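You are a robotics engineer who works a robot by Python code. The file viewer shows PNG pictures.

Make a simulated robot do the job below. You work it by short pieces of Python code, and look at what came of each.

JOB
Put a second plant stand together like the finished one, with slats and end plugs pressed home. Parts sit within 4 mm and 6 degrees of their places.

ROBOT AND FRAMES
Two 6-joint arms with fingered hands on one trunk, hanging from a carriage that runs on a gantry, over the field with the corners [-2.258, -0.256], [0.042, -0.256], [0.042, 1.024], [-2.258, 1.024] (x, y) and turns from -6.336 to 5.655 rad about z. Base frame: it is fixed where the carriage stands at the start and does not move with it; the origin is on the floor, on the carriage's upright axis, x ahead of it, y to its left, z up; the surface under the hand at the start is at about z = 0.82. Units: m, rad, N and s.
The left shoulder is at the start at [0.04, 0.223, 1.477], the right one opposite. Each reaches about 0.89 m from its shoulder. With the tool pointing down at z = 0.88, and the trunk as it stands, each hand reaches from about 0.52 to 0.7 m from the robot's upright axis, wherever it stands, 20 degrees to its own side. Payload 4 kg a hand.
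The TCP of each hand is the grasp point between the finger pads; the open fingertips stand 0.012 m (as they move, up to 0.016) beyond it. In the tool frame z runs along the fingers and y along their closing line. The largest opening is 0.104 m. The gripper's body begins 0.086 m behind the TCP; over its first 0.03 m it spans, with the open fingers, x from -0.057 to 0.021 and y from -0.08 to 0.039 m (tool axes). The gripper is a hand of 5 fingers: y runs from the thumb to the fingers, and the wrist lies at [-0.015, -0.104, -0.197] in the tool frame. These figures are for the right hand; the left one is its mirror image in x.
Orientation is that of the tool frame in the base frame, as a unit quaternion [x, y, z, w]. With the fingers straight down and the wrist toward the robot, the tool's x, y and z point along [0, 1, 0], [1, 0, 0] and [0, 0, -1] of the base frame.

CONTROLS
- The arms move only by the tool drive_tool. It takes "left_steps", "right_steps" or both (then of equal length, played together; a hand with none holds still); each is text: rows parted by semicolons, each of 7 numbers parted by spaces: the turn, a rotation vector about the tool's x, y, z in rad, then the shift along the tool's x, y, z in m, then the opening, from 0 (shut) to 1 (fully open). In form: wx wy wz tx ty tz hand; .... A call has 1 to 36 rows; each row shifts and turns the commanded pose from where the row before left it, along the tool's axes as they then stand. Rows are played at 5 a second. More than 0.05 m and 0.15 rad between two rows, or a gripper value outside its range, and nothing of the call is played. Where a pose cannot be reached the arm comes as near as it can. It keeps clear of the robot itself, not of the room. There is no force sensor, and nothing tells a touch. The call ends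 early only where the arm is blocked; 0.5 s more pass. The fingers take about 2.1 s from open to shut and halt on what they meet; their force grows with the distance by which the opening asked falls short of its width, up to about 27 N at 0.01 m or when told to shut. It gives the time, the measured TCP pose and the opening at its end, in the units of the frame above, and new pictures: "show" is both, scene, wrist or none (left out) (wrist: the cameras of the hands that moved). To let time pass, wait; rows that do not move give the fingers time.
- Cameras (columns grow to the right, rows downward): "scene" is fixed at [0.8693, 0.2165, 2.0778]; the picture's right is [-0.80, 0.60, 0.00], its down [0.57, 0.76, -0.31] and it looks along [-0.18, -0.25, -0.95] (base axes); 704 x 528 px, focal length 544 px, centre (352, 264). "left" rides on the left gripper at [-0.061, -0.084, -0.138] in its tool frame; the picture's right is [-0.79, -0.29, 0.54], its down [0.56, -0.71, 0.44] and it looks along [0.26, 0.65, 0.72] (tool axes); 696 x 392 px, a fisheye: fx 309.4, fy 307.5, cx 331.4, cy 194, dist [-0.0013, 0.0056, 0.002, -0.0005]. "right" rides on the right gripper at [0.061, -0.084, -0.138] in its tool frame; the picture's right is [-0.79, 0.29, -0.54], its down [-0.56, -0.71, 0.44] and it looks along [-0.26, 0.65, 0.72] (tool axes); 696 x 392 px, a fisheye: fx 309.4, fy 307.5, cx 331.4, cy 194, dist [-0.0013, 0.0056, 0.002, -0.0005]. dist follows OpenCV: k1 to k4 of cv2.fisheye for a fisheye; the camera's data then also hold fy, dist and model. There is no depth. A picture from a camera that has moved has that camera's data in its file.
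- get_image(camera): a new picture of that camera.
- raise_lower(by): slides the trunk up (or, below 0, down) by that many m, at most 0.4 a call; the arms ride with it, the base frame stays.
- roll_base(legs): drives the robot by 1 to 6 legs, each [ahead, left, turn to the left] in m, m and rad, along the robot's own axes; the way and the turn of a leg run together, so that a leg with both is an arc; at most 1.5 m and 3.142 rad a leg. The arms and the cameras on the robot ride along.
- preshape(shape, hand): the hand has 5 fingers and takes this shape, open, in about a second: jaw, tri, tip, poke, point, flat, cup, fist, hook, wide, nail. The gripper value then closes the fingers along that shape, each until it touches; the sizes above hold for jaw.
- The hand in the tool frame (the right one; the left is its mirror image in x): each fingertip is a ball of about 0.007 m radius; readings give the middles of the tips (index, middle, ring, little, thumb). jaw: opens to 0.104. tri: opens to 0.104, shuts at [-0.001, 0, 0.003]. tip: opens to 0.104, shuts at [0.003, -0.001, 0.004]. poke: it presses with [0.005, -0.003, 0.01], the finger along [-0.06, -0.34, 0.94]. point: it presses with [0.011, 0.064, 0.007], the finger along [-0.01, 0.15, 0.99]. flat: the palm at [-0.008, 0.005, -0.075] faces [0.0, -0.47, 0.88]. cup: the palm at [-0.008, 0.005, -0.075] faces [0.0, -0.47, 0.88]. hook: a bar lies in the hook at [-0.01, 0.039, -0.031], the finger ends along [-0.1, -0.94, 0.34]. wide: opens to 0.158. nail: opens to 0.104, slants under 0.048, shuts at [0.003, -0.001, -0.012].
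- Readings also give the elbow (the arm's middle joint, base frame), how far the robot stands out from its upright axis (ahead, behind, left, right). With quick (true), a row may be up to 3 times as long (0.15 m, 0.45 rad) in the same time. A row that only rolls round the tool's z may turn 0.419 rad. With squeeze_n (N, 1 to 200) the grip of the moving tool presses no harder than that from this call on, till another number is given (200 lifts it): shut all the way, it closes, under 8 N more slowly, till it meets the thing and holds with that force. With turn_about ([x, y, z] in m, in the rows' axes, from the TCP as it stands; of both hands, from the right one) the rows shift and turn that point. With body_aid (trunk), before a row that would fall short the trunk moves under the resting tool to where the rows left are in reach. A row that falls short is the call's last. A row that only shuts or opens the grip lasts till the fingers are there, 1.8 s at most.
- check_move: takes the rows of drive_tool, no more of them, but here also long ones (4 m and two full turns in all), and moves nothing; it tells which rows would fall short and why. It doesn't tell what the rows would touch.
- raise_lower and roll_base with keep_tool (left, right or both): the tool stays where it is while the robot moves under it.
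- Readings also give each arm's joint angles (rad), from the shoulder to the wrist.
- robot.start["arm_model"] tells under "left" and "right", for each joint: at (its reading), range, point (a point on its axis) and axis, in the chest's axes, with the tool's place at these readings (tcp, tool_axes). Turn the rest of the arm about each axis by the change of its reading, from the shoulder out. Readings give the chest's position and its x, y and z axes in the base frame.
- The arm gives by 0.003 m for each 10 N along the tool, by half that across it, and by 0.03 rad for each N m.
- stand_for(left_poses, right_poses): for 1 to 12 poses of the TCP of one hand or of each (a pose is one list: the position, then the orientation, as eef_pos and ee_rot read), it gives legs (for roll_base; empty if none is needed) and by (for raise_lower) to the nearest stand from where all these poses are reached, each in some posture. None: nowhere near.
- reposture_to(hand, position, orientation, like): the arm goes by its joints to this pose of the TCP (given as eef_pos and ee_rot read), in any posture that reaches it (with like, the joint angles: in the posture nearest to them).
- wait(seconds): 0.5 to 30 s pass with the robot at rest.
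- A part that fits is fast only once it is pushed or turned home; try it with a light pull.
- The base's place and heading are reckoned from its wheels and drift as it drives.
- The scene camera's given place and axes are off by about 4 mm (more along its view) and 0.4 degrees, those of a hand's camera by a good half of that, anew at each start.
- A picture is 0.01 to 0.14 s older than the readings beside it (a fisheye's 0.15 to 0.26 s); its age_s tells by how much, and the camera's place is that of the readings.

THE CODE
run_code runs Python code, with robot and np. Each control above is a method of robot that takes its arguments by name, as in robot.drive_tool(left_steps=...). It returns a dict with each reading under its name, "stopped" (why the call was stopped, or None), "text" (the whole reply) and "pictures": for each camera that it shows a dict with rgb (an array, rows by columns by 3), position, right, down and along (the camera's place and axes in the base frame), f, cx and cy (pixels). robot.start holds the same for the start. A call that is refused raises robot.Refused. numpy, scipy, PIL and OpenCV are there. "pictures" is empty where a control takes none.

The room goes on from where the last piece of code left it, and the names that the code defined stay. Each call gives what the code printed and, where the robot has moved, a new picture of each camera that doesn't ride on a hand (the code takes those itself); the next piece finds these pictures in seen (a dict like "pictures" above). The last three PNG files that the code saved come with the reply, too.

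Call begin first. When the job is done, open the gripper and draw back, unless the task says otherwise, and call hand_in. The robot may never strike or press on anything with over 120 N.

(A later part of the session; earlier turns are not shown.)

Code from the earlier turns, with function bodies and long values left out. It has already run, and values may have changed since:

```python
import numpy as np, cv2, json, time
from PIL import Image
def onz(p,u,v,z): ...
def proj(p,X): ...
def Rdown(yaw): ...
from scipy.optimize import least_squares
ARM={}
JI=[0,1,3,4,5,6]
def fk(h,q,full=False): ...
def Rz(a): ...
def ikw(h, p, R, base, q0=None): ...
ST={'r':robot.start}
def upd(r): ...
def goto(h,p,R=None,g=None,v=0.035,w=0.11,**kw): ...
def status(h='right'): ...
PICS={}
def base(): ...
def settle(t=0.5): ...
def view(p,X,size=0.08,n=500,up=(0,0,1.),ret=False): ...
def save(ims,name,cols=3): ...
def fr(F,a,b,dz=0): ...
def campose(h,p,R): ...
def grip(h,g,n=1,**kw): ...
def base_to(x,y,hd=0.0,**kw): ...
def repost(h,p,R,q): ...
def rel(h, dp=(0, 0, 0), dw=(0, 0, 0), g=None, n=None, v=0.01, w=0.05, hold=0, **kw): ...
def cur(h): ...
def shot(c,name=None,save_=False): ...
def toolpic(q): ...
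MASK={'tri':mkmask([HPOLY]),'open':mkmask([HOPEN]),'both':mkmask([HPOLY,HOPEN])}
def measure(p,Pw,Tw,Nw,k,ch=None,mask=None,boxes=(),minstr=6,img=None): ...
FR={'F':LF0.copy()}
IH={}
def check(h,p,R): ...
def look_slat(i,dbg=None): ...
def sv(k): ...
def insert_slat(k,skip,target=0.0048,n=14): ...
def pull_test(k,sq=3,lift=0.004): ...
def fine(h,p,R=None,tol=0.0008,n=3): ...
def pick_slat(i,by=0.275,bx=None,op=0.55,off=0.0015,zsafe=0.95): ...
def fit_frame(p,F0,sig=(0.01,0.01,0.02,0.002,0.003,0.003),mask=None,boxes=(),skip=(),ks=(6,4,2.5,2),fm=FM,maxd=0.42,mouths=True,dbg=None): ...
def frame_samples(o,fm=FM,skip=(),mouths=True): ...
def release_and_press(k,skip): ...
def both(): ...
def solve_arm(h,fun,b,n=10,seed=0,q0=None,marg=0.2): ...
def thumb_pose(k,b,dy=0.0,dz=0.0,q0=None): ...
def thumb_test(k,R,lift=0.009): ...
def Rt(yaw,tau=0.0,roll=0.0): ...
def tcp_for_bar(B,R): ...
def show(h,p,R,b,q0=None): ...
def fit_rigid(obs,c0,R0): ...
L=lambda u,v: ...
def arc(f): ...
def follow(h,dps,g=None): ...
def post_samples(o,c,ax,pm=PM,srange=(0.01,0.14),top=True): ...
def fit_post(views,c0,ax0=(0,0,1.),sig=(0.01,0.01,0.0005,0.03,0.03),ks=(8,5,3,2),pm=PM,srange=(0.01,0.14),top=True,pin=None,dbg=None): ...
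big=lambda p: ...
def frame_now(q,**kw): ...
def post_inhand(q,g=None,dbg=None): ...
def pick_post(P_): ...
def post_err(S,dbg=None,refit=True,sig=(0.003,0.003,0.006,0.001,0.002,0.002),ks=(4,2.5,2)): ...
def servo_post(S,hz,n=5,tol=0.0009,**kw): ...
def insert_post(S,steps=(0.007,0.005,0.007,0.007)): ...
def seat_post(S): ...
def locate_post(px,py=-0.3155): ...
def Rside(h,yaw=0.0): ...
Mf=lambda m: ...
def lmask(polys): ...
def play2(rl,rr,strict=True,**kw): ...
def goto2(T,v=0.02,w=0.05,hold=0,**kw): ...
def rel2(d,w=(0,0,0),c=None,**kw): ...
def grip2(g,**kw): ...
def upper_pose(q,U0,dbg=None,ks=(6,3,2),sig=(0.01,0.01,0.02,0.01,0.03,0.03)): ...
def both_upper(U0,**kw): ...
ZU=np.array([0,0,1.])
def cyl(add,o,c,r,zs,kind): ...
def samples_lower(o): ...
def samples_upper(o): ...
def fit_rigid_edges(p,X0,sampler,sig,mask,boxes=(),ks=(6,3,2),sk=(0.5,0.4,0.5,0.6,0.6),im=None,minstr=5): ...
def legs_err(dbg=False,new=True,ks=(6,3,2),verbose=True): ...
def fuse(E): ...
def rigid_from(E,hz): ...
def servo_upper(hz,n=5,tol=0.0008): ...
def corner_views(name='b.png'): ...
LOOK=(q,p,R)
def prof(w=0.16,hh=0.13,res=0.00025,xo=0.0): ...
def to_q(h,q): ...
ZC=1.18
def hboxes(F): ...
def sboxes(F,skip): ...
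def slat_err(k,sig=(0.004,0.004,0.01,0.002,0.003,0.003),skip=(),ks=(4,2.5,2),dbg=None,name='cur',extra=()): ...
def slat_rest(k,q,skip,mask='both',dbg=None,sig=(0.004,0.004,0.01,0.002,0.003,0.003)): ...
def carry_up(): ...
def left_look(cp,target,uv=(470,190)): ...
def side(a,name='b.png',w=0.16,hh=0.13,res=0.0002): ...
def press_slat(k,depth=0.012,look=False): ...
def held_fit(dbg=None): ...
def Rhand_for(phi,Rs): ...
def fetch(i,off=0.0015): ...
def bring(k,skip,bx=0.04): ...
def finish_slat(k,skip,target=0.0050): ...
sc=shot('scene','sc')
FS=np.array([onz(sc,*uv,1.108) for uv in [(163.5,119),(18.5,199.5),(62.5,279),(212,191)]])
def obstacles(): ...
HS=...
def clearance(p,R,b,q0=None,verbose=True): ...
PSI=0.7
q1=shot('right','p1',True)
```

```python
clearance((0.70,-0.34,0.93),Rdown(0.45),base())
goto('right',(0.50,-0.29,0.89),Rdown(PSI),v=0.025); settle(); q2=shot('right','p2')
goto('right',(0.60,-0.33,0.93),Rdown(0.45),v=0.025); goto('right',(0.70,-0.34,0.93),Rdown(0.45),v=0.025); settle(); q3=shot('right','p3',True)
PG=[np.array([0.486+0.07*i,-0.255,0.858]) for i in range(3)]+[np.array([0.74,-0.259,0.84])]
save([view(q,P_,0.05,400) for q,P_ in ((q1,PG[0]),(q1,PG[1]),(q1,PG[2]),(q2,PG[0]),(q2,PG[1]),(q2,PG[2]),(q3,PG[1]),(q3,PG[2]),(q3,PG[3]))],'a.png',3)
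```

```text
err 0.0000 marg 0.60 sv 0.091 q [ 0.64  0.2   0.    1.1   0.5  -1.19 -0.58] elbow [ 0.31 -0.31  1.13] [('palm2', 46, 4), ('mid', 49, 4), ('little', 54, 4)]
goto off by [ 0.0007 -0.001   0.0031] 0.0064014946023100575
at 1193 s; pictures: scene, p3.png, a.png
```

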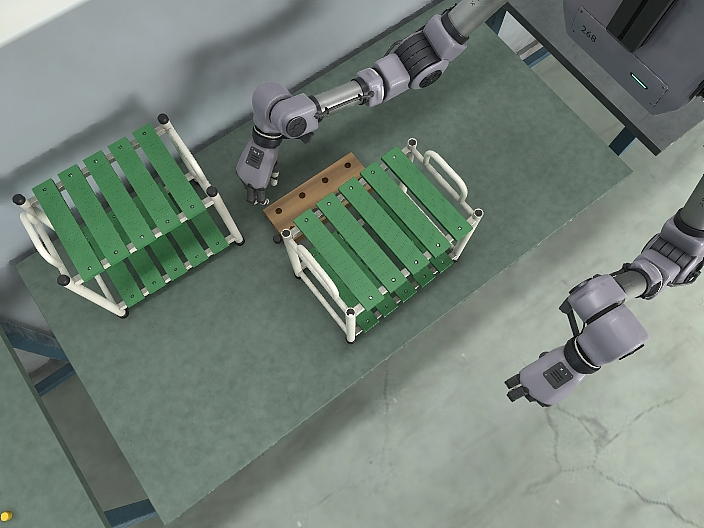

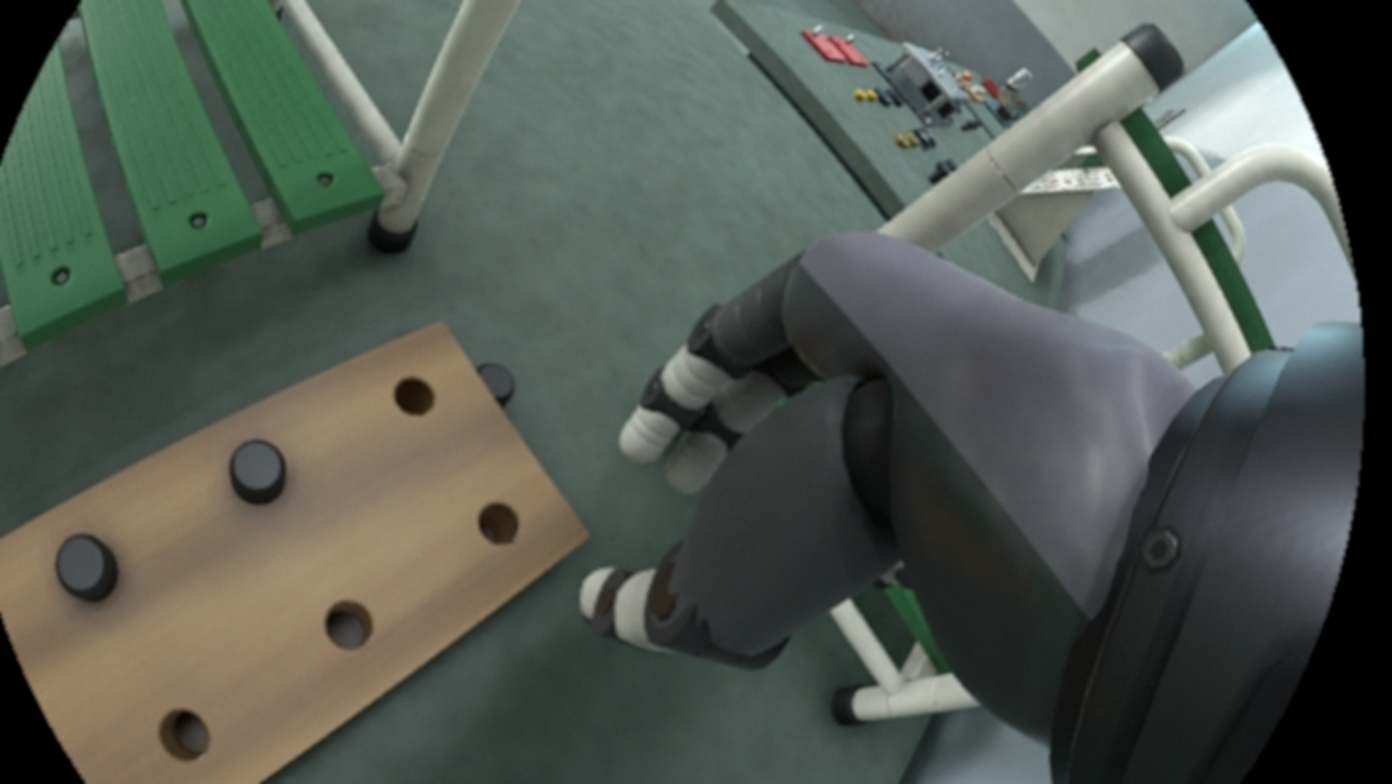

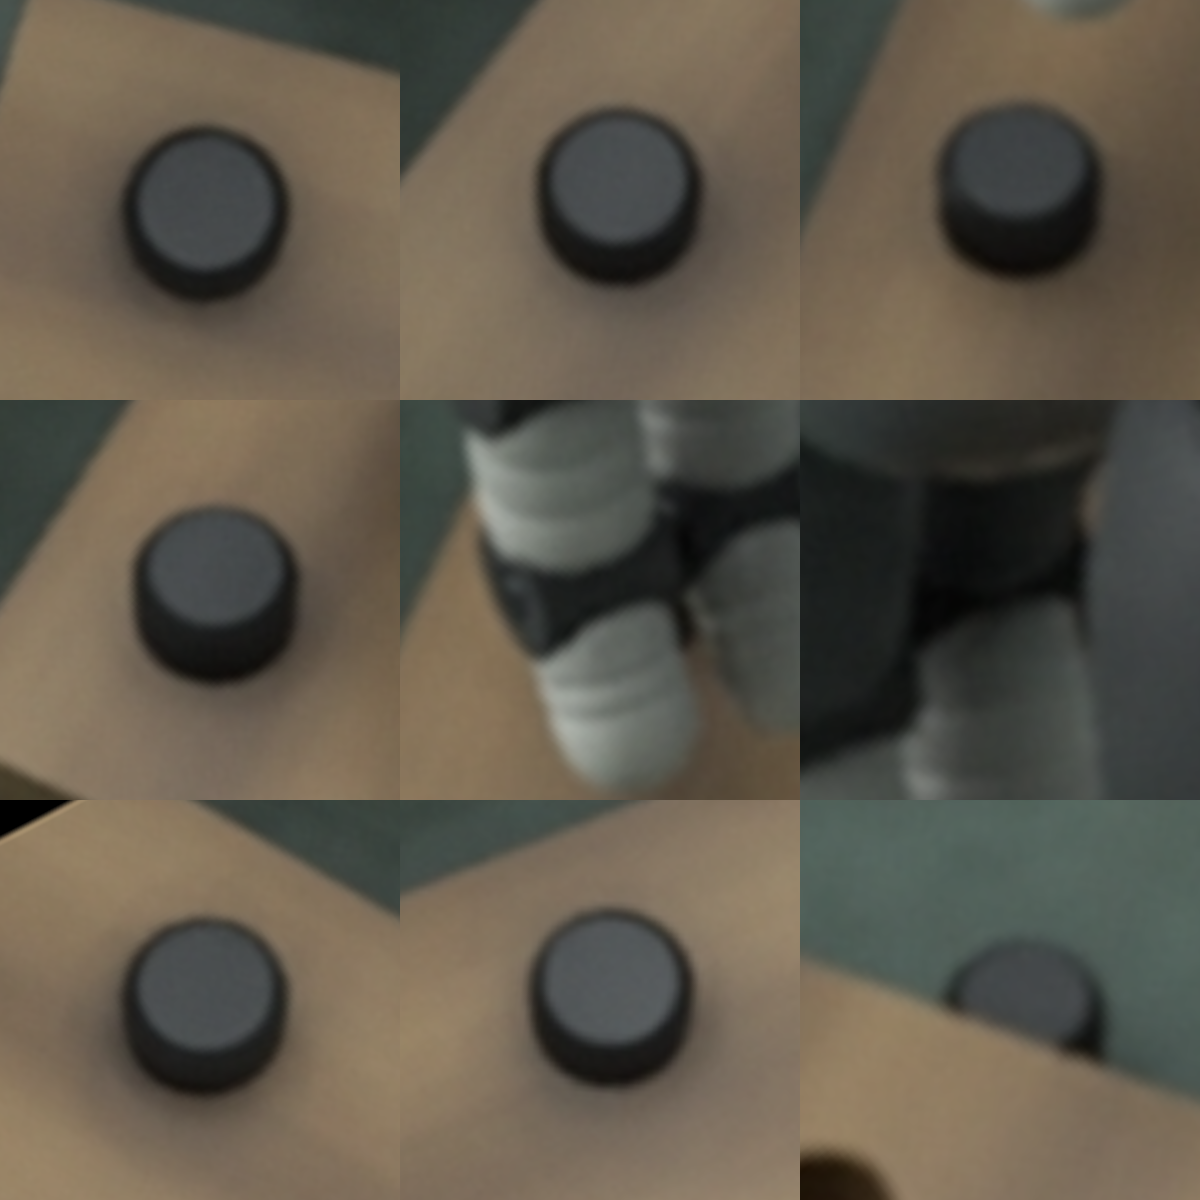

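```python
PLG=dict(R=0.0102,H=0.0105,rt=0.0083,ch=0.0019,rs=0.007,Ls=0.012)
def plug_samples(o,c,ax,pg,stem=False):
    A=[]; add=lambda *a:A.append(a)
    d=o-c; d=d-ax*(d@ax); d/=np.linalg.norm(d); e=np.cross(ax,d)
    n_=lambda th:np.cos(th)*d+np.sin(th)*e
    for th in np.linspace(-1.9,1.9,21): n=n_(th); add(c+ax*pg['H']+pg['rt']*n,np.cross(ax,n),-n,0)
    for th in np.linspace(-1.4,1.4,17): n=n_(th); add(c+pg['R']*n,np.cross(ax,n),n,1)
    for s in (-1,1):
        for z in np.linspace(0.001,pg['H']-pg['ch']-0.001,4): add(c+ax*z+s*pg['R']*e,ax,s*e,2)
    for th in np.linspace(1.7,2*np.pi-1.7,15): n=n_(th); add(c+ax*(pg['H']-pg['ch'])+pg['R']*n,np.cross(ax,n),n,3)
    if stem:
        for th in np.linspace(-1.1,1.1,11): n=n_(th); add(c-ax*pg['Ls']+pg['rs']*n,np.cross(ax,n),n,4)
    return [np.array(v) for v in zip(*A)]
def fit_plug(views,c0,ax0=(0,0,1.),sig=(0.005,0.005,0.002,0.002,0.002),ks=(6,4,2.5,2),pg=None,stem=False,use=(0,1,2,3,4),dbg=None,shape=(),balls=None):
    pg=dict(PLG if pg is None else pg); ax0=np.array(ax0,float); u=np.cross([0,1.,0],ax0); u/=np.linalg.norm(u); v=np.cross(ax0,u)
    x=np.zeros(5+len(shape)); sg=np.r_[sig,[0.002]*len(shape)]
    def pose_(x):
        a=ax0+x[3]*u+x[4]*v; g=dict(pg)
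        for i,kk in enumerate(shape): g[kk]=pg[kk]+x[5+i]
        return np.array(c0)+x[:3],a/np.linalg.norm(a),g
    for k in ks:
        c,ax,g=pose_(x); dat=[]
        for p,mask in views:
            Pw,Tt,Nn,Kk=plug_samples(p['position'],c,ax,g,stem); m,n,ok,st=measure(p,Pw,Tt,Nn,k,mask=mask,minstr=3)
            ok&=np.isin(Kk,use)
            if balls is not None: ok&=~balls(p,Pw)
            dat.append((p,m,n,ok,Kk))
        def resid(x):
            c,ax,g=pose_(x); return [((proj(p,plug_samples(p['position'],c,ax,g,stem)[0])-m)*n).sum(1) for p,m,n,ok,Kk in dat]
        def f(x):
            r=np.concatenate([rr[d[3]] for rr,d in zip(resid(x),dat)])/0.4; sc=max(1.0,k/2)
            return np.r_[np.sign(r)*sc*np.sqrt(np.log1p((r/sc)**2)),x/sg]
        s=least_squares(f,x,x_scale=0.001,max_nfev=20); x=s.x
    c,ax,g=pose_(x); info=[[(int((d[3]&(d[4]==j)).sum()),round(float(np.median(rr[d[3]&(d[4]==j)])),2)) if (d[3]&(d[4]==j)).any() else None for j in range(5)] for rr,d in zip(resid(x),dat)]
    if dbg is not None:
        for (p,m,n,ok,Kk),rr in zip(dat,resid(x)):
            u0=proj(p,c+ax*0.003); Z=10; W=24; x0,y0=int(u0[0])-W,int(u0[1])-W
            M=np.array([[1/Z,0,x0+0.5/Z-0.5],[0,1/Z,y0+0.5/Z-0.5]]); im=cv2.warpAffine(p['rgb'],M,(2*W*Z,2*W*Z),flags=cv2.INTER_CUBIC|cv2.WARP_INVERSE_MAP)
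            im=(255*(im/255.)**0.7).astype(np.uint8)
            for u_,o_,r_ in zip(proj(p,plug_samples(p['position'],c,ax,g,stem)[0]),ok,rr):
                cv2.circle(im,(int((u_[0]-x0)*Z),int((u_[1]-y0)*Z)),2,((255,0,0) if abs(r_)<0.6 else (0,0,255)) if o_ else (255,255,0),-1)
            dbg.append(im)
    return c,ax,g,info,np.sqrt(np.diag(np.linalg.inv(s.jac.T@s.jac)))
T=[]
for i,qs in enumerate([(q1,q2),(q1,q3),(q1,q3)]):
    c,ax,g,info,sd=fit_plug([(q,MASK['tri']) for q in qs],np.r_[PG[i][:2]+[0.001,0],0.852],shape=('R','H','rt','ch'),dbg=T); print(c,{k:round(v,4) for k,v in g.items()},info,np.round(sd,4)); PG[i]=c
save(T,'a.png',3)
```

```text
[ 0.4872 -0.2567  0.8543] {'R': np.float64(0.0103), 'H': np.float64(0.0111), 'rt': np.float64(0.008), 'ch': np.float64(0.0022), 'rs': 0.007, 'Ls': 0.012} [[(21, 0.07), (17, -0.17), (8, -0.23), (15, 0.15), None], [(21, -0.14), (17, 0.05), (8, 0.06), (15, -0.05), None]] [0.     0.     0.0003 0.0019 0.002  0.     0.0003 0.0001 0.0003]
[ 0.5574 -0.2563  0.8556] {'R': np.float64(0.0102), 'H': np.float64(0.0115), 'rt': np.float64(0.0079), 'ch': np.float64(0.0023), 'rs': 0.007, 'Ls': 0.012} [[(21, 0.9), (17, -0.98), (8, -0.18), (15, 0.89), None], [(21, -0.15), (17, 0.13), (8, -0.12), (15, -0.15), None]] [0.0001 0.0001 0.0005 0.002  0.002  0.0001 0.0006 0.0001 0.0005]
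[ 0.6266 -0.2571  0.8556] {'R': np.float64(0.01), 'H': np.float64(0.0106), 'rt': np.float64(0.0076), 'ch': np.float64(0.001), 'rs': 0.007, 'Ls': 0.012} [[(21, 0.06), (17, -0.08), (8, -0.16), (15, 0.11), None], [(21, -0.52), (17, 0.98), (8, -0.02), (15, -1.25), None]] [0.0001 0.0001 0.0003 0.002  0.002  0.0001 0.0004 0.0001 0.0003]
at 1193 s; pictures: a.png
```

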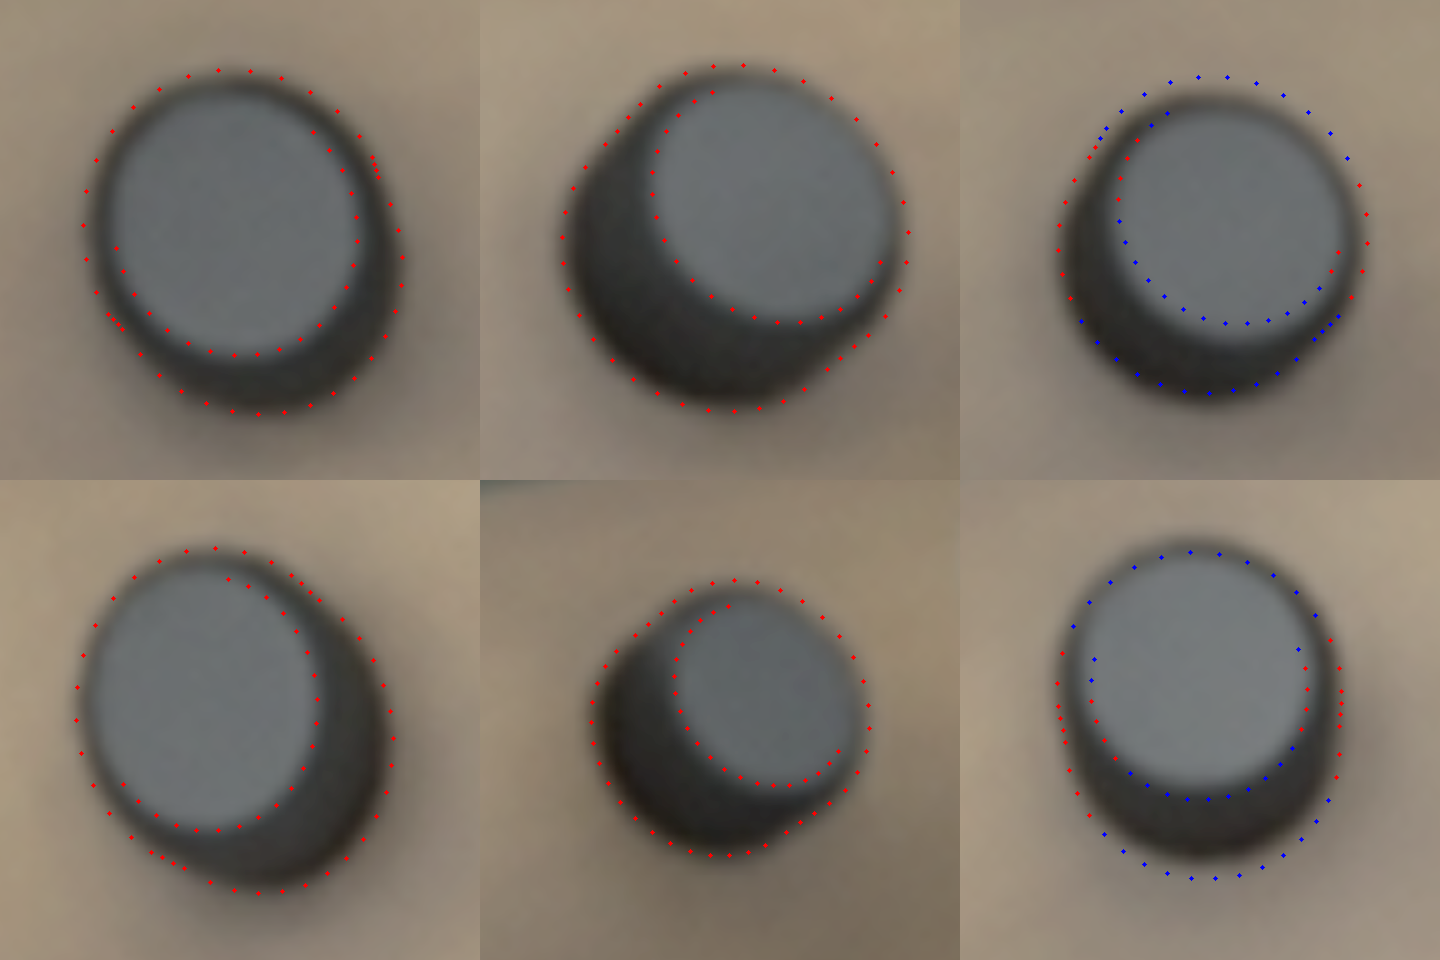

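```python
PLG.update(R=0.0102,H=0.011,rt=0.008,ch=0.002)
PC=np.array([-0.0015,0.0005,0])
def plug_now(i,dbg=None,sig=(0.004,0.004,0.0003,0.002,0.002)):
    q=shot('right','pl'); c,ax,g,info,sd=fit_plug([(q,MASK['tri'])],np.r_[PG[i][:2],PG[i][2]],sig=sig,dbg=dbg); return c,info
for i in range(3): PG[i][2]=0.8545
i=2; R=Rdown(PSI); T=[]
goto('right',(0.64,-0.30,0.93),R,v=0.025)
p=np.r_[PG[i][:2],0]-R@PC
goto('right',p+[0,0,0.892],R,g=0.33,v=0.02); settle()
c,info=plug_now(i,T); print(c,info); PG[i][:2]=c[:2]
p=np.r_[c[:2],0]-R@PC; fine('right',p+[0,0,0.882],R)
rel('right',(0,0,0.8675-cur('right')[0][2]),v=0.005); settle(); fine('right',p+[0,0,0.8668],R,tol=0.001)
c,info=plug_now(i,T); print(c,info,cur('right')[0]-p)
save(T,'a.png',3); Image.fromarray(big(PICS['pl'])).save('b.png')
```

```text
[ 0.6276 -0.2574  0.8544] [[(18, -0.59), (13, -0.11), (4, -0.12), (14, 0.32), None]]
[ 0.6276 -0.2563  0.8544] [[(14, -0.14), (17, -0.2), (8, 0.53), (7, 1.03), None]] [0.0002 0.0002 0.8664]
at 1200 s; pictures: scene, a.png, b.png
```

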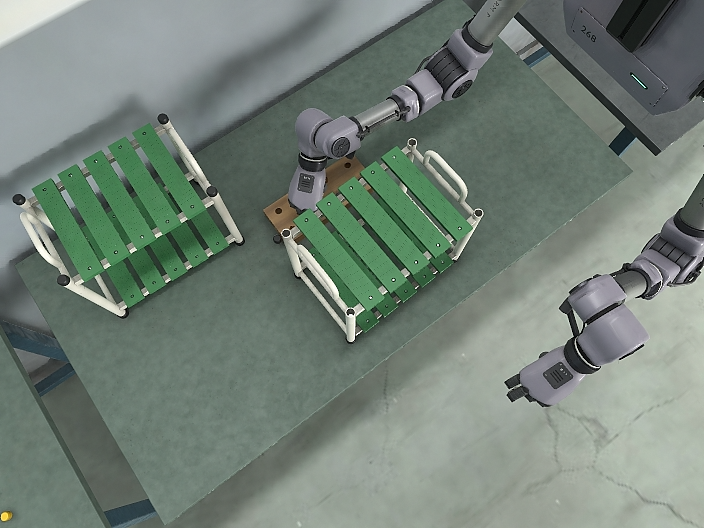

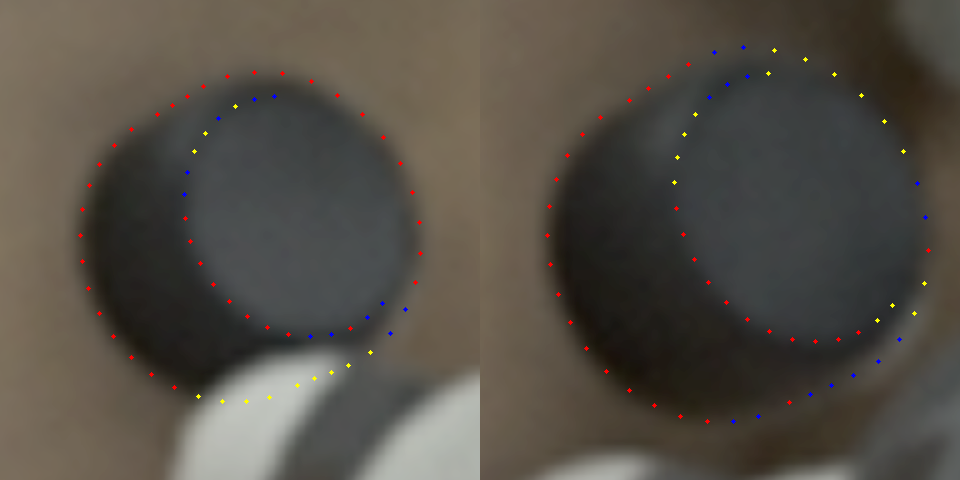

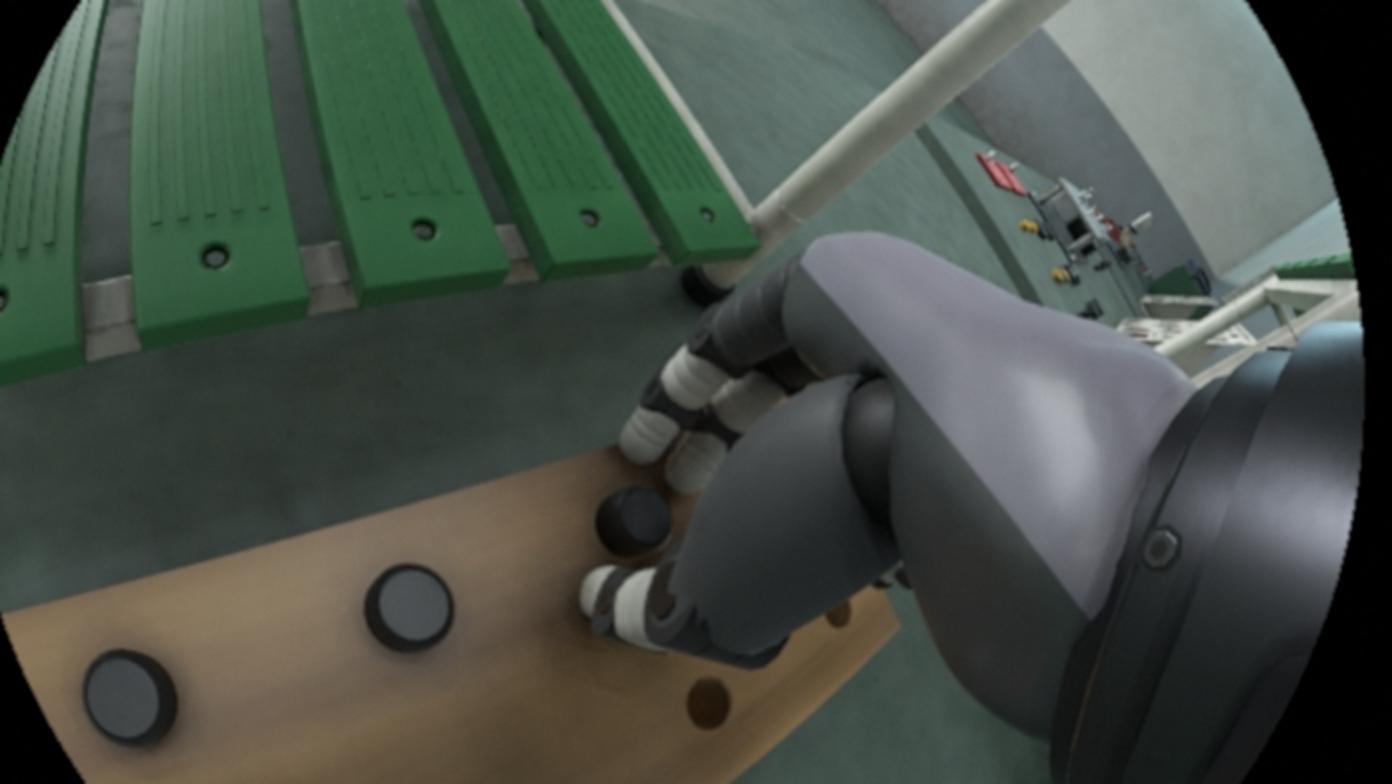

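```python
rel('right',(0,0,0.8655-cur('right')[0][2])); settle(); print(cur('right')[0])
grip('right',0.0,squeeze_n=10); settle(); print(ST['r']['right_opening'],np.array(ST['r']['right_fingertips'])[[0,1,4]])
qa=shot('right','pa')
rel('right',(0,0,0.022),v=0.004); settle(); qb=shot('right','pb')
rel('right',(0,0,0.03),v=0.01); settle(); qc=shot('right','pc'); print(ST['r']['right_opening'],np.array(ST['r']['right_fingertips'])[[0,1,4]])
def tv(q,size=0.06,n=500,g=0.7):
    im=view(toolpic(q),(0,0,0.008),size,n,up=(0,0,-1.)); return (255*(im/255.)**g).astype(np.uint8)
save([tv(qa),tv(qb),tv(qc)],'a.png',3)
```

```text
[ 0.6255 -0.2576  0.8659]
0.0122 [[ 0.0067  0.0146  0.0044]
 [-0.0101  0.0147  0.0038]
 [ 0.0003 -0.0162  0.0042]]
0.0136 [[ 0.0067  0.0133  0.0039]
 [-0.0099  0.0125  0.0039]
 [-0.0001 -0.0158  0.0033]]
at 1206 s; pictures: scene, a.png
```

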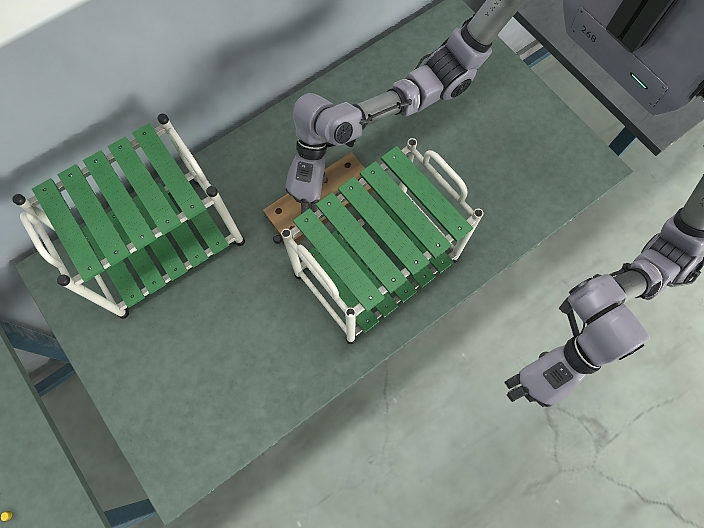

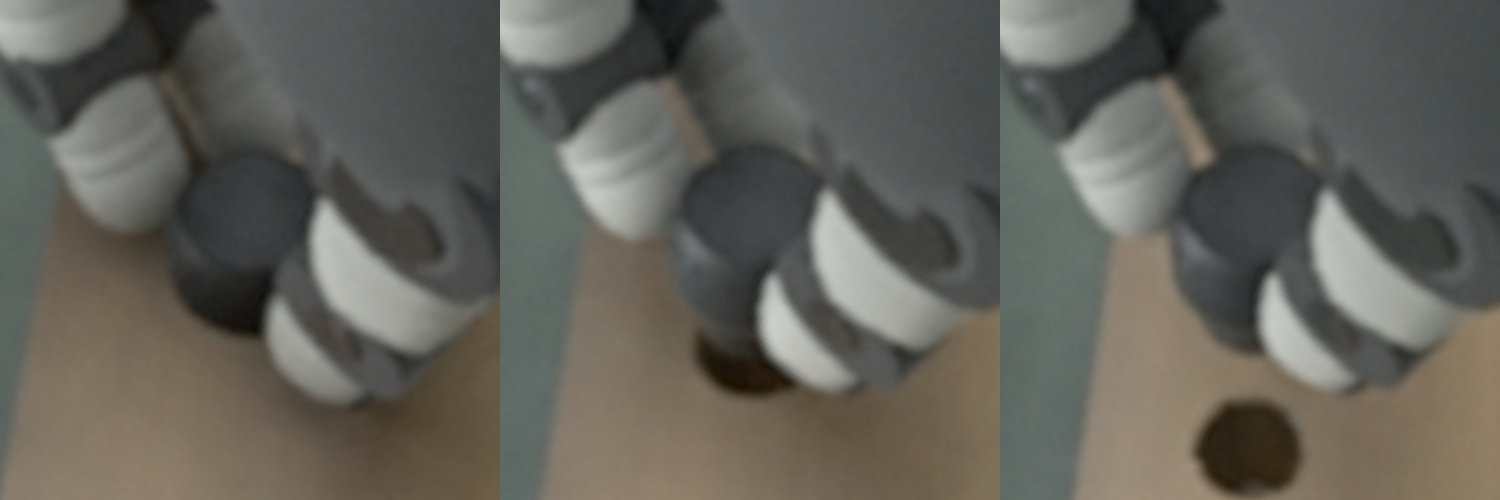

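```python
def lift_from_block():
    p=cur('right')[0]; goto('right',(p[0],min(p[1],-0.28),0.96),v=0.02); goto('right',(p[0],min(p[1],-0.28),1.06),v=0.03)
    upd(robot.raise_lower(by=1.50-base()[3])); settle()
lift_from_block(); status('right')
base_to(0.04,0.25); settle(); status('right')
F=FR['F']; X=fr(F,0.16,0.1)
print(check('right',(X[0],X[1],1.17),Rdown(PSI)))
goto('right',(X[0],X[1],ZC),Rdown(PSI)); goto('right',(X[0],X[1],1.15),Rdown(PSI),v=0.015); settle()
def left_look(cp,target,uv=(470,190),ymin=0.15):
    b=base(); cp=np.array(cp)
    m=ARM['left']; Rb=Rz(b[2]); cb=np.array([b[0],b[1],b[3]])
    def f(v):
        q=np.zeros(7); q[JI]=v; p,R=fk('left',q); p=Rb@p+cb; R=Rb@R; cam=campose('left',p,R)
        return np.r_[(cam['position']-cp)/0.02,(proj(cam,np.array(target))-uv)/40,max(0,ymin-p[1])/0.005,(v-LOOK[0][JI])*0.5]
    lo,hi=m['rng'][JI,0]+0.2,m['rng'][JI,1]-0.2; lo[2]=0.45
    s=least_squares(f,np.clip(LOOK[0][JI],lo+1e-3,hi-1e-3),bounds=(lo,hi)); q=np.zeros(7); q[JI]=s.x
    p,R=fk('left',q); p=Rb@p+cb; R=Rb@R; print('look',np.round(q,2),np.round(p,3),np.round(campose('left',p,R)['position'],3))
    q0=np.array(ST['r']['left_joint angles']); path=np.array([Rb@fk('left',q0+(q-q0)*t)[0]+cb for t in np.linspace(0,1,11)])
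    assert path[:,1].min()>ymin-0.02 and path[:,2].min()>0.93, path
    repost('left',p,R,q)
left_look((0.67,0.28,1.13),(X[0],X[1],1.115),ymin=0.125)
ql=shot('left','cl',True); q=shot('right','cur',True)
save([view(ql,X+[0,0,0.025],0.09,600),cv2.resize(tv(q),(600,600))],'a.png',2)
```

```text
goto off by [0.002  0.0021 0.0021] 0.001688635501182391
t 1211.2 right [ 0.6282 -0.2774  1.1824] z [ 0.0014 -0.0018 -1.    ] y [ 0.7652  0.6438 -0.0001] open 0.0132 q [0.545, 0.18, 0.0, 1.719, 0.583, -1.714, -0.503] base [0.0421, -0.0132, 0.002] chest [0.0422, -0.0165, 1.4976]
t 1213.8 right [ 0.6248 -0.0171  1.1818] z [ 0.0014 -0.0035 -1.    ] y [ 0.7686  0.6397 -0.0012] open 0.0132 q [0.545, 0.182, 0.0, 1.719, 0.583, -1.714, -0.503] base [0.042, 0.2452, -0.004] chest [0.04, 0.2474, 1.497]
every row is in reach
look [ 0.78 -0.2   0.    0.45  1.3  -1.11  0.8 ] [0.642 0.134 1.076] [0.669 0.295 1.131]
at 1220 s; pictures: scene, cl.png, cur.png, a.png
```

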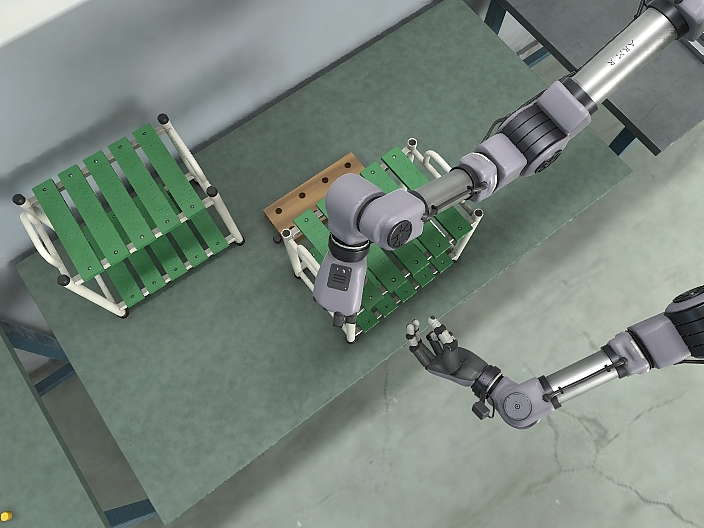

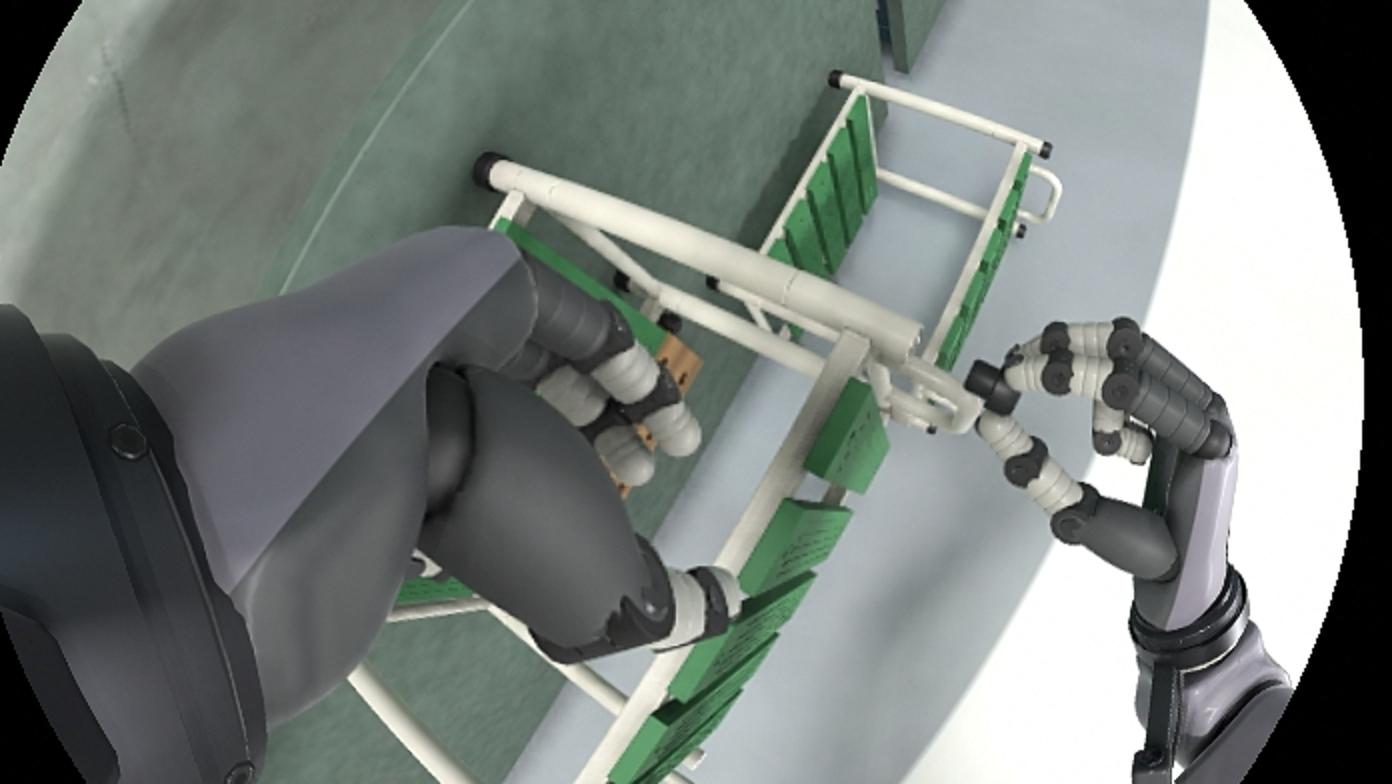

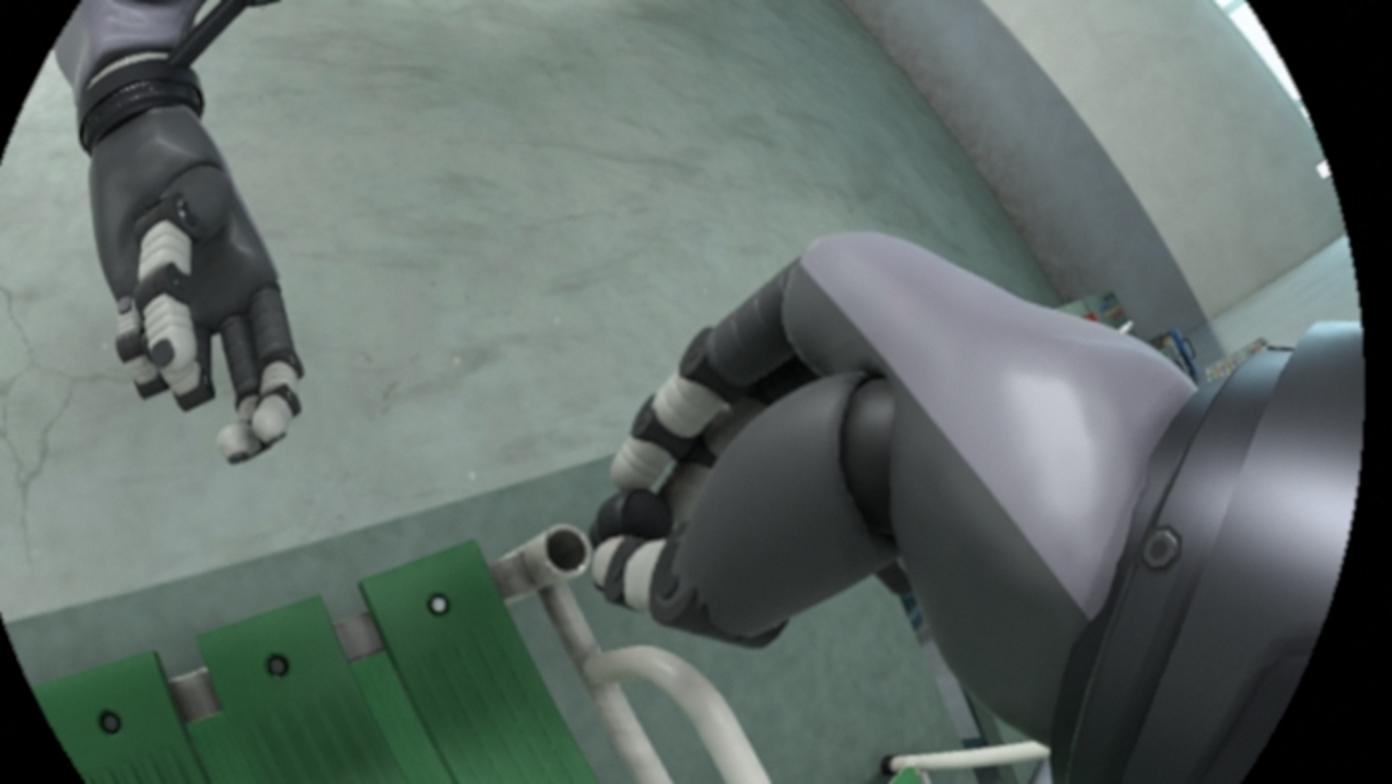

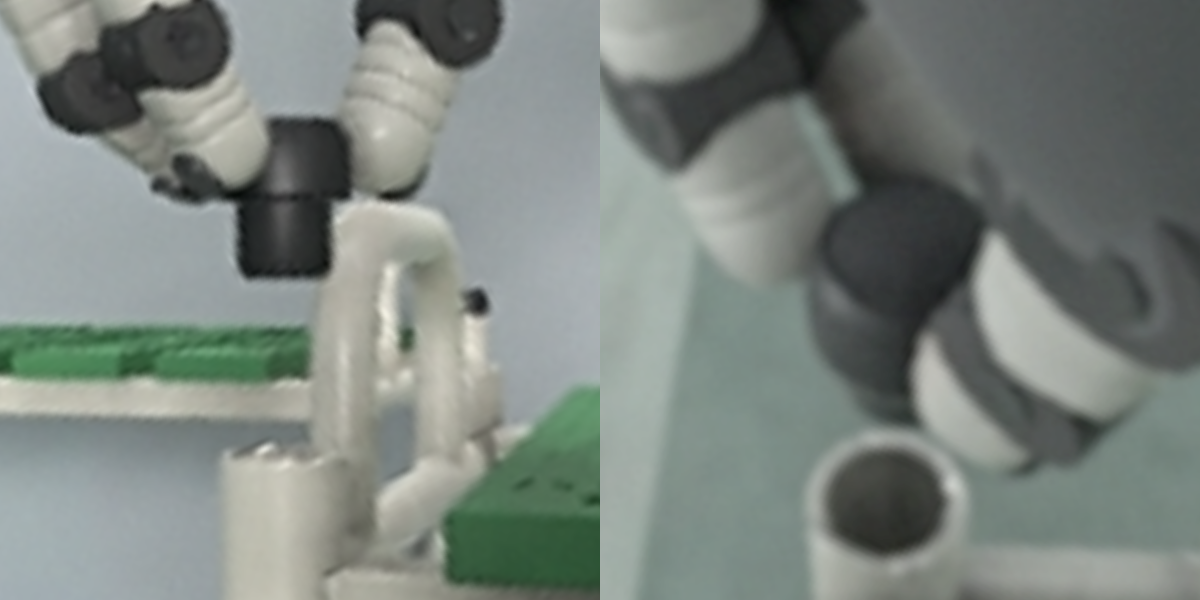

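```python
PLG.update(H=0.0117,ch=0.0025,rs=0.007,Ls=0.012)
def fit_shift(p,sampler,c0,ks=(5,3,2),mask=None,dbg=None,minstr=4,sig=0.003):
    c0=np.array(c0,float); a=c0-p['position']; a/=np.linalg.norm(a); e1=np.cross(a,ZU); e1/=np.linalg.norm(e1); e2=np.cross(e1,a); x=np.zeros(2)
    for k in ks:
        c=c0+x[0]*e1+x[1]*e2; Pw,Tt,Nn=sampler(p['position'],c)[:3]; m,n,ok,st=measure(p,Pw,Tt,Nn,k,mask=mask,minstr=minstr); P0=Pw-c
        def rs(x): return ((proj(p,P0+c0+x[0]*e1+x[1]*e2)-m)*n).sum(1)
        def f(x):
            r=rs(x)[ok]/0.4; sc=max(1.0,k/2); return np.r_[np.sign(r)*sc*np.sqrt(np.log1p((r/sc)**2)),x/sig]
        x=least_squares(f,x,x_scale=0.001).x
    c=c0+x[0]*e1+x[1]*e2; r=rs(x)
    if dbg is not None: dbg.append((proj(p,P0+c),ok,r))
    return c,np.stack([e1,e2]),(int(ok.sum()),int((np.abs(r[ok])<0.6).sum()))
def draw(p,X,marks,W=34,Z=8):
    u0=proj(p,X); x0,y0=int(u0[0])-W,int(u0[1])-W
    M=np.array([[1/Z,0,x0+0.5/Z-0.5],[0,1/Z,y0+0.5/Z-0.5]]); im=cv2.warpAffine(p['rgb'],M,(2*W*Z,2*W*Z),flags=cv2.INTER_CUBIC|cv2.WARP_INVERSE_MAP)
    im=(255*(im/255.)**0.8).astype(np.uint8)
    for uv,ok,r in marks:
        for u_,o_,r_ in zip(uv,ok,r): cv2.circle(im,(int((u_[0]-x0)*Z),int((u_[1]-y0)*Z)),2,((255,0,0) if abs(r_)<0.6 else (0,0,255)) if o_ else (255,255,0),-1)
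    return im
def _de(o,c,ax):
    d=o-c; d=d-ax*(d@ax); d/=np.linalg.norm(d); return d,np.cross(ax,d)
def s_stem(ax,zmin=-0.0105):
    def f(o,c):   # c: bottom centre of the head
        A=[]; d,e=_de(o,c,ax)
        for s in (-1,1):
            for z in np.linspace(zmin,-0.003,7): A.append((c+ax*z+s*0.007*e,ax,s*e))
        up=((o-(c-ax*0.012))@ax)>0
        for th in np.linspace(-0.8,0.8,7):
            n=np.cos(th)*d*(1 if up else -1)+np.sin(th)*e; A.append((c-ax*0.012+0.0064*n,np.cross(ax,n),-ax))
        return [np.array(v) for v in zip(*A)]
    return f
def s_tube(o,c,low=True):
    A=[]; d,e=_de(o,c,ZU)
    for s in (-1,1):
        for z in list(np.linspace(-0.011,-0.003,5))+(list(np.linspace(-0.056,-0.036,9)) if low else []): A.append((c+ZU*z+s*0.0095*e,ZU,-s*e))
    for th in np.linspace(-1.1,1.1,9):
        n=-np.cos(th)*d+np.sin(th)*e; A.append((c+0.0095*n,np.cross(ZU,n),-ZU))
    return [np.array(v) for v in zip(*A)]
def s_mouth(th0=np.pi):
    def f(o,c):
        A=[]; d,e=_de(o,c,ZU)
        for th in np.linspace(-th0,th0,24,endpoint=False):
            n=np.cos(th)*d+np.sin(th)*e; A.append((c+0.0074*n,np.cross(ZU,n),n))
        return [np.array(v) for v in zip(*A)]
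    return f
def s_head(ax):
    def f(o,c):
        A=[]; d,e=_de(o,c,ax); n_=lambda th:np.cos(th)*d+np.sin(th)*e; g=PLG
        for th in np.linspace(-1.45,-0.6,7): n=n_(th); A.append((c+g['R']*n,np.cross(ax,n),n))
        for z in np.linspace(0.001,0.008,6): A.append((c+ax*z-g['R']*e,ax,-e))
        for th in np.linspace(-3.8,-1.7,15): n=n_(th); A.append((c+ax*(g['H']-g['ch'])+g['R']*n,np.cross(ax,n),n))
        for th in np.linspace(-0.9,0.1,6): n=n_(th); A.append((c-ax*0.012+0.0064*n,np.cross(ax,n),n))
        return [np.array(v) for v in zip(*A)]
    return f
IH['pc']=np.array([-0.002,-0.0005,0.0118]); IH['pax']=np.array([0,0,-1.])
def plug_err(Xt,left=True,name='a.png',th0=np.pi,low=True):
    q=shot('right','cur'); c0=q['tcp']+q['R']@IH['pc']; ax=q['R']@IH['pax']; mk=[]
    cr,Er,i1=fit_shift(q,s_head(ax),c0,dbg=mk,minstr=2.5,ks=(4,2.5,2)); tr,Et,i2=fit_shift(q,s_mouth(th0),Xt,dbg=mk); ims=[draw(q,(cr+tr)/2,mk)]
    o=q['position']; zc=c0[2]; cz=o+(cr-o)*(zc-o[2])/(cr[2]-o[2]); tz=o+(tr-o)*(Xt[2]-o[2])/(tr[2]-o[2])
    d1=cz-ax*0.012-tz; out=dict(right=d1,pc=(cz-q['tcp'])@q['R'],tube=tz,info=[i1,i2])
    if left:
        ql=shot('left','cl'); mk=[]; zm=max(-0.0105,Xt[2]+0.003-cz[2]) if cz[2]-Xt[2]>0.007 else -0.004
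        cl,El,i3=fit_shift(ql,s_stem(ax,zm),cz,dbg=mk); tl,Etl,i4=fit_shift(ql,lambda o,c:s_tube(o,c,low),tz,dbg=mk); ims.append(draw(ql,(cl+tl)/2,mk))
        A=np.vstack([Er,El]); y=np.r_[Er@(cr-tr),El@(cl-tl)]; d=np.linalg.lstsq(A,y,rcond=None)[0]
        out.update(both=d-ax*0.012,res=A@d-y); out['info']+=[i3,i4]
    if name: save(ims,name,2)
    print(' ',{k:(np.round(v*1000,1).tolist() if k!='info' else v) for k,v in out.items()})
    return out
XT=fr(FR['F'],0.16,0.1); o=plug_err(XT)
```

```text
{'right': [0.2, -2.8, 27.4], 'pc': [-1.2, -0.1, 11.8], 'tube': [740.9, 39.3, 1099.2], 'info': [(30, 26), (24, 23), (21, 21), (23, 16)], 'both': [0.7, -2.7, 27.4], 'res': [-0.1, 0.6, 0.5, -0.3]}
at 1220 s; pictures: a.png
```

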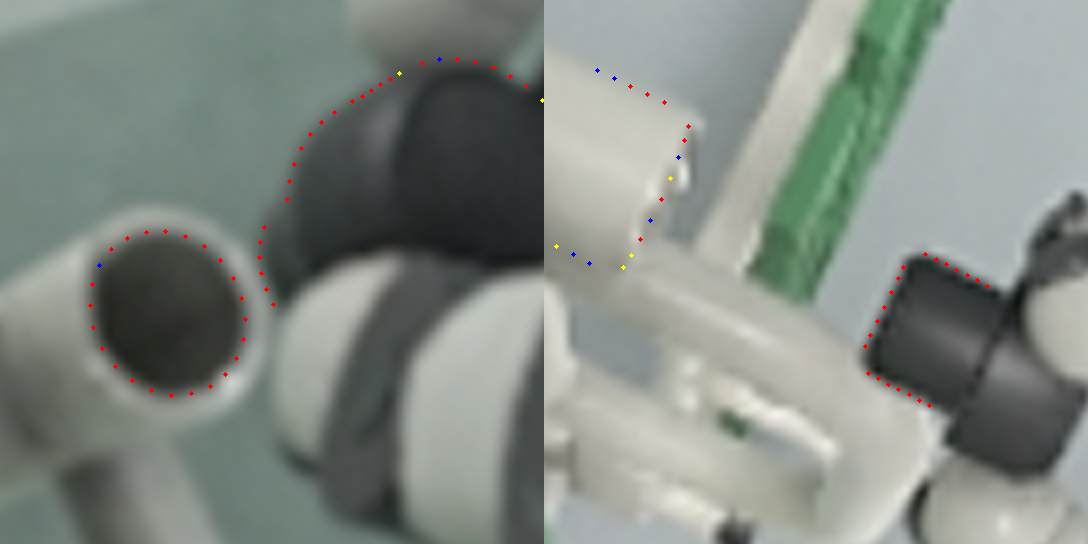

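```python
def servo_plug(hz,n=5,tol=0.0006,left=True,**kw):
    global XT
    for i in range(n):
        o=plug_err(XT,left=left,**kw); IH['pc'][:2]=o['pc'][:2]; XT=o['tube']
        d=o['right'].copy()
        if left: d[:2]=0.5*(o['right'][:2]+o['both'][:2])
        e=d-[0,0,hz]
        if np.linalg.norm(e[:2])<tol and abs(e[2])<0.0012: return True
        if i==n-1: return False
        g=np.where(np.abs(e)>0.002,0.95,0.65); rel('right',-e*g,v=0.006); settle()
print(servo_plug(0.016,th0=2.0)); status('right')
```

```text
{'right': [0.2, -2.9, 27.4], 'pc': [-1.1, -0.1, 11.8], 'tube': [740.9, 39.4, 1099.2], 'info': [(29, 25), (24, 23), (21, 21), (23, 18)], 'both': [0.7, -2.7, 27.4], 'res': [-0.1, 0.5, 0.5, -0.3]}
  {'right': [1.5, -0.9, 18.0], 'pc': [-1.2, 0.0, 11.8], 'tube': [740.4, 38.3, 1099.2], 'info': [(29, 19), (24, 24), (21, 21), (21, 14)], 'both': [1.8, -0.8, 18.4], 'res': [-0.1, 0.6, 0.5, -0.3]}
  {'right': [0.3, 0.2, 15.7], 'pc': [-1.2, 0.0, 11.8], 'tube': [739.4, 39.1, 1099.2], 'info': [(30, 21), (21, 15), (19, 16), (24, 16)], 'both': [1.6, 0.2, 12.3], 'res': [0.1, -0.9, -0.8, 0.5]}
  {'right': [-0.1, -0.7, 15.3], 'pc': [-1.5, -0.1, 11.8], 'tube': [739.1, 39.0, 1099.2], 'info': [(28, 21), (22, 20), (19, 15), (23, 16)], 'both': [1.3, -0.8, 12.1], 'res': [0.1, -0.8, -0.6, 0.4]}
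  {'right': [0.0, -0.7, 15.3], 'pc': [-1.5, -0.1, 11.8], 'tube': [739.1, 39.0, 1099.2], 'info': [(28, 21), (22, 19), (19, 14), (23, 16)], 'both': [1.2, -0.8, 12.1], 'res': [0.1, -0.8, -0.7, 0.5]}
False
t 1224.4 right [0.7381 0.0394 1.1383] z [ 0.0035  0.0046 -1.    ] y [0.762  0.6476 0.0057] open 0.0131 q [0.848, 0.01, 0.0, 1.038, 0.424, -1.381, -0.686] base [0.042, 0.2453, -0.004] chest [0.04, 0.2475, 1.497]
at 1224 s; pictures: scene, a.png
```

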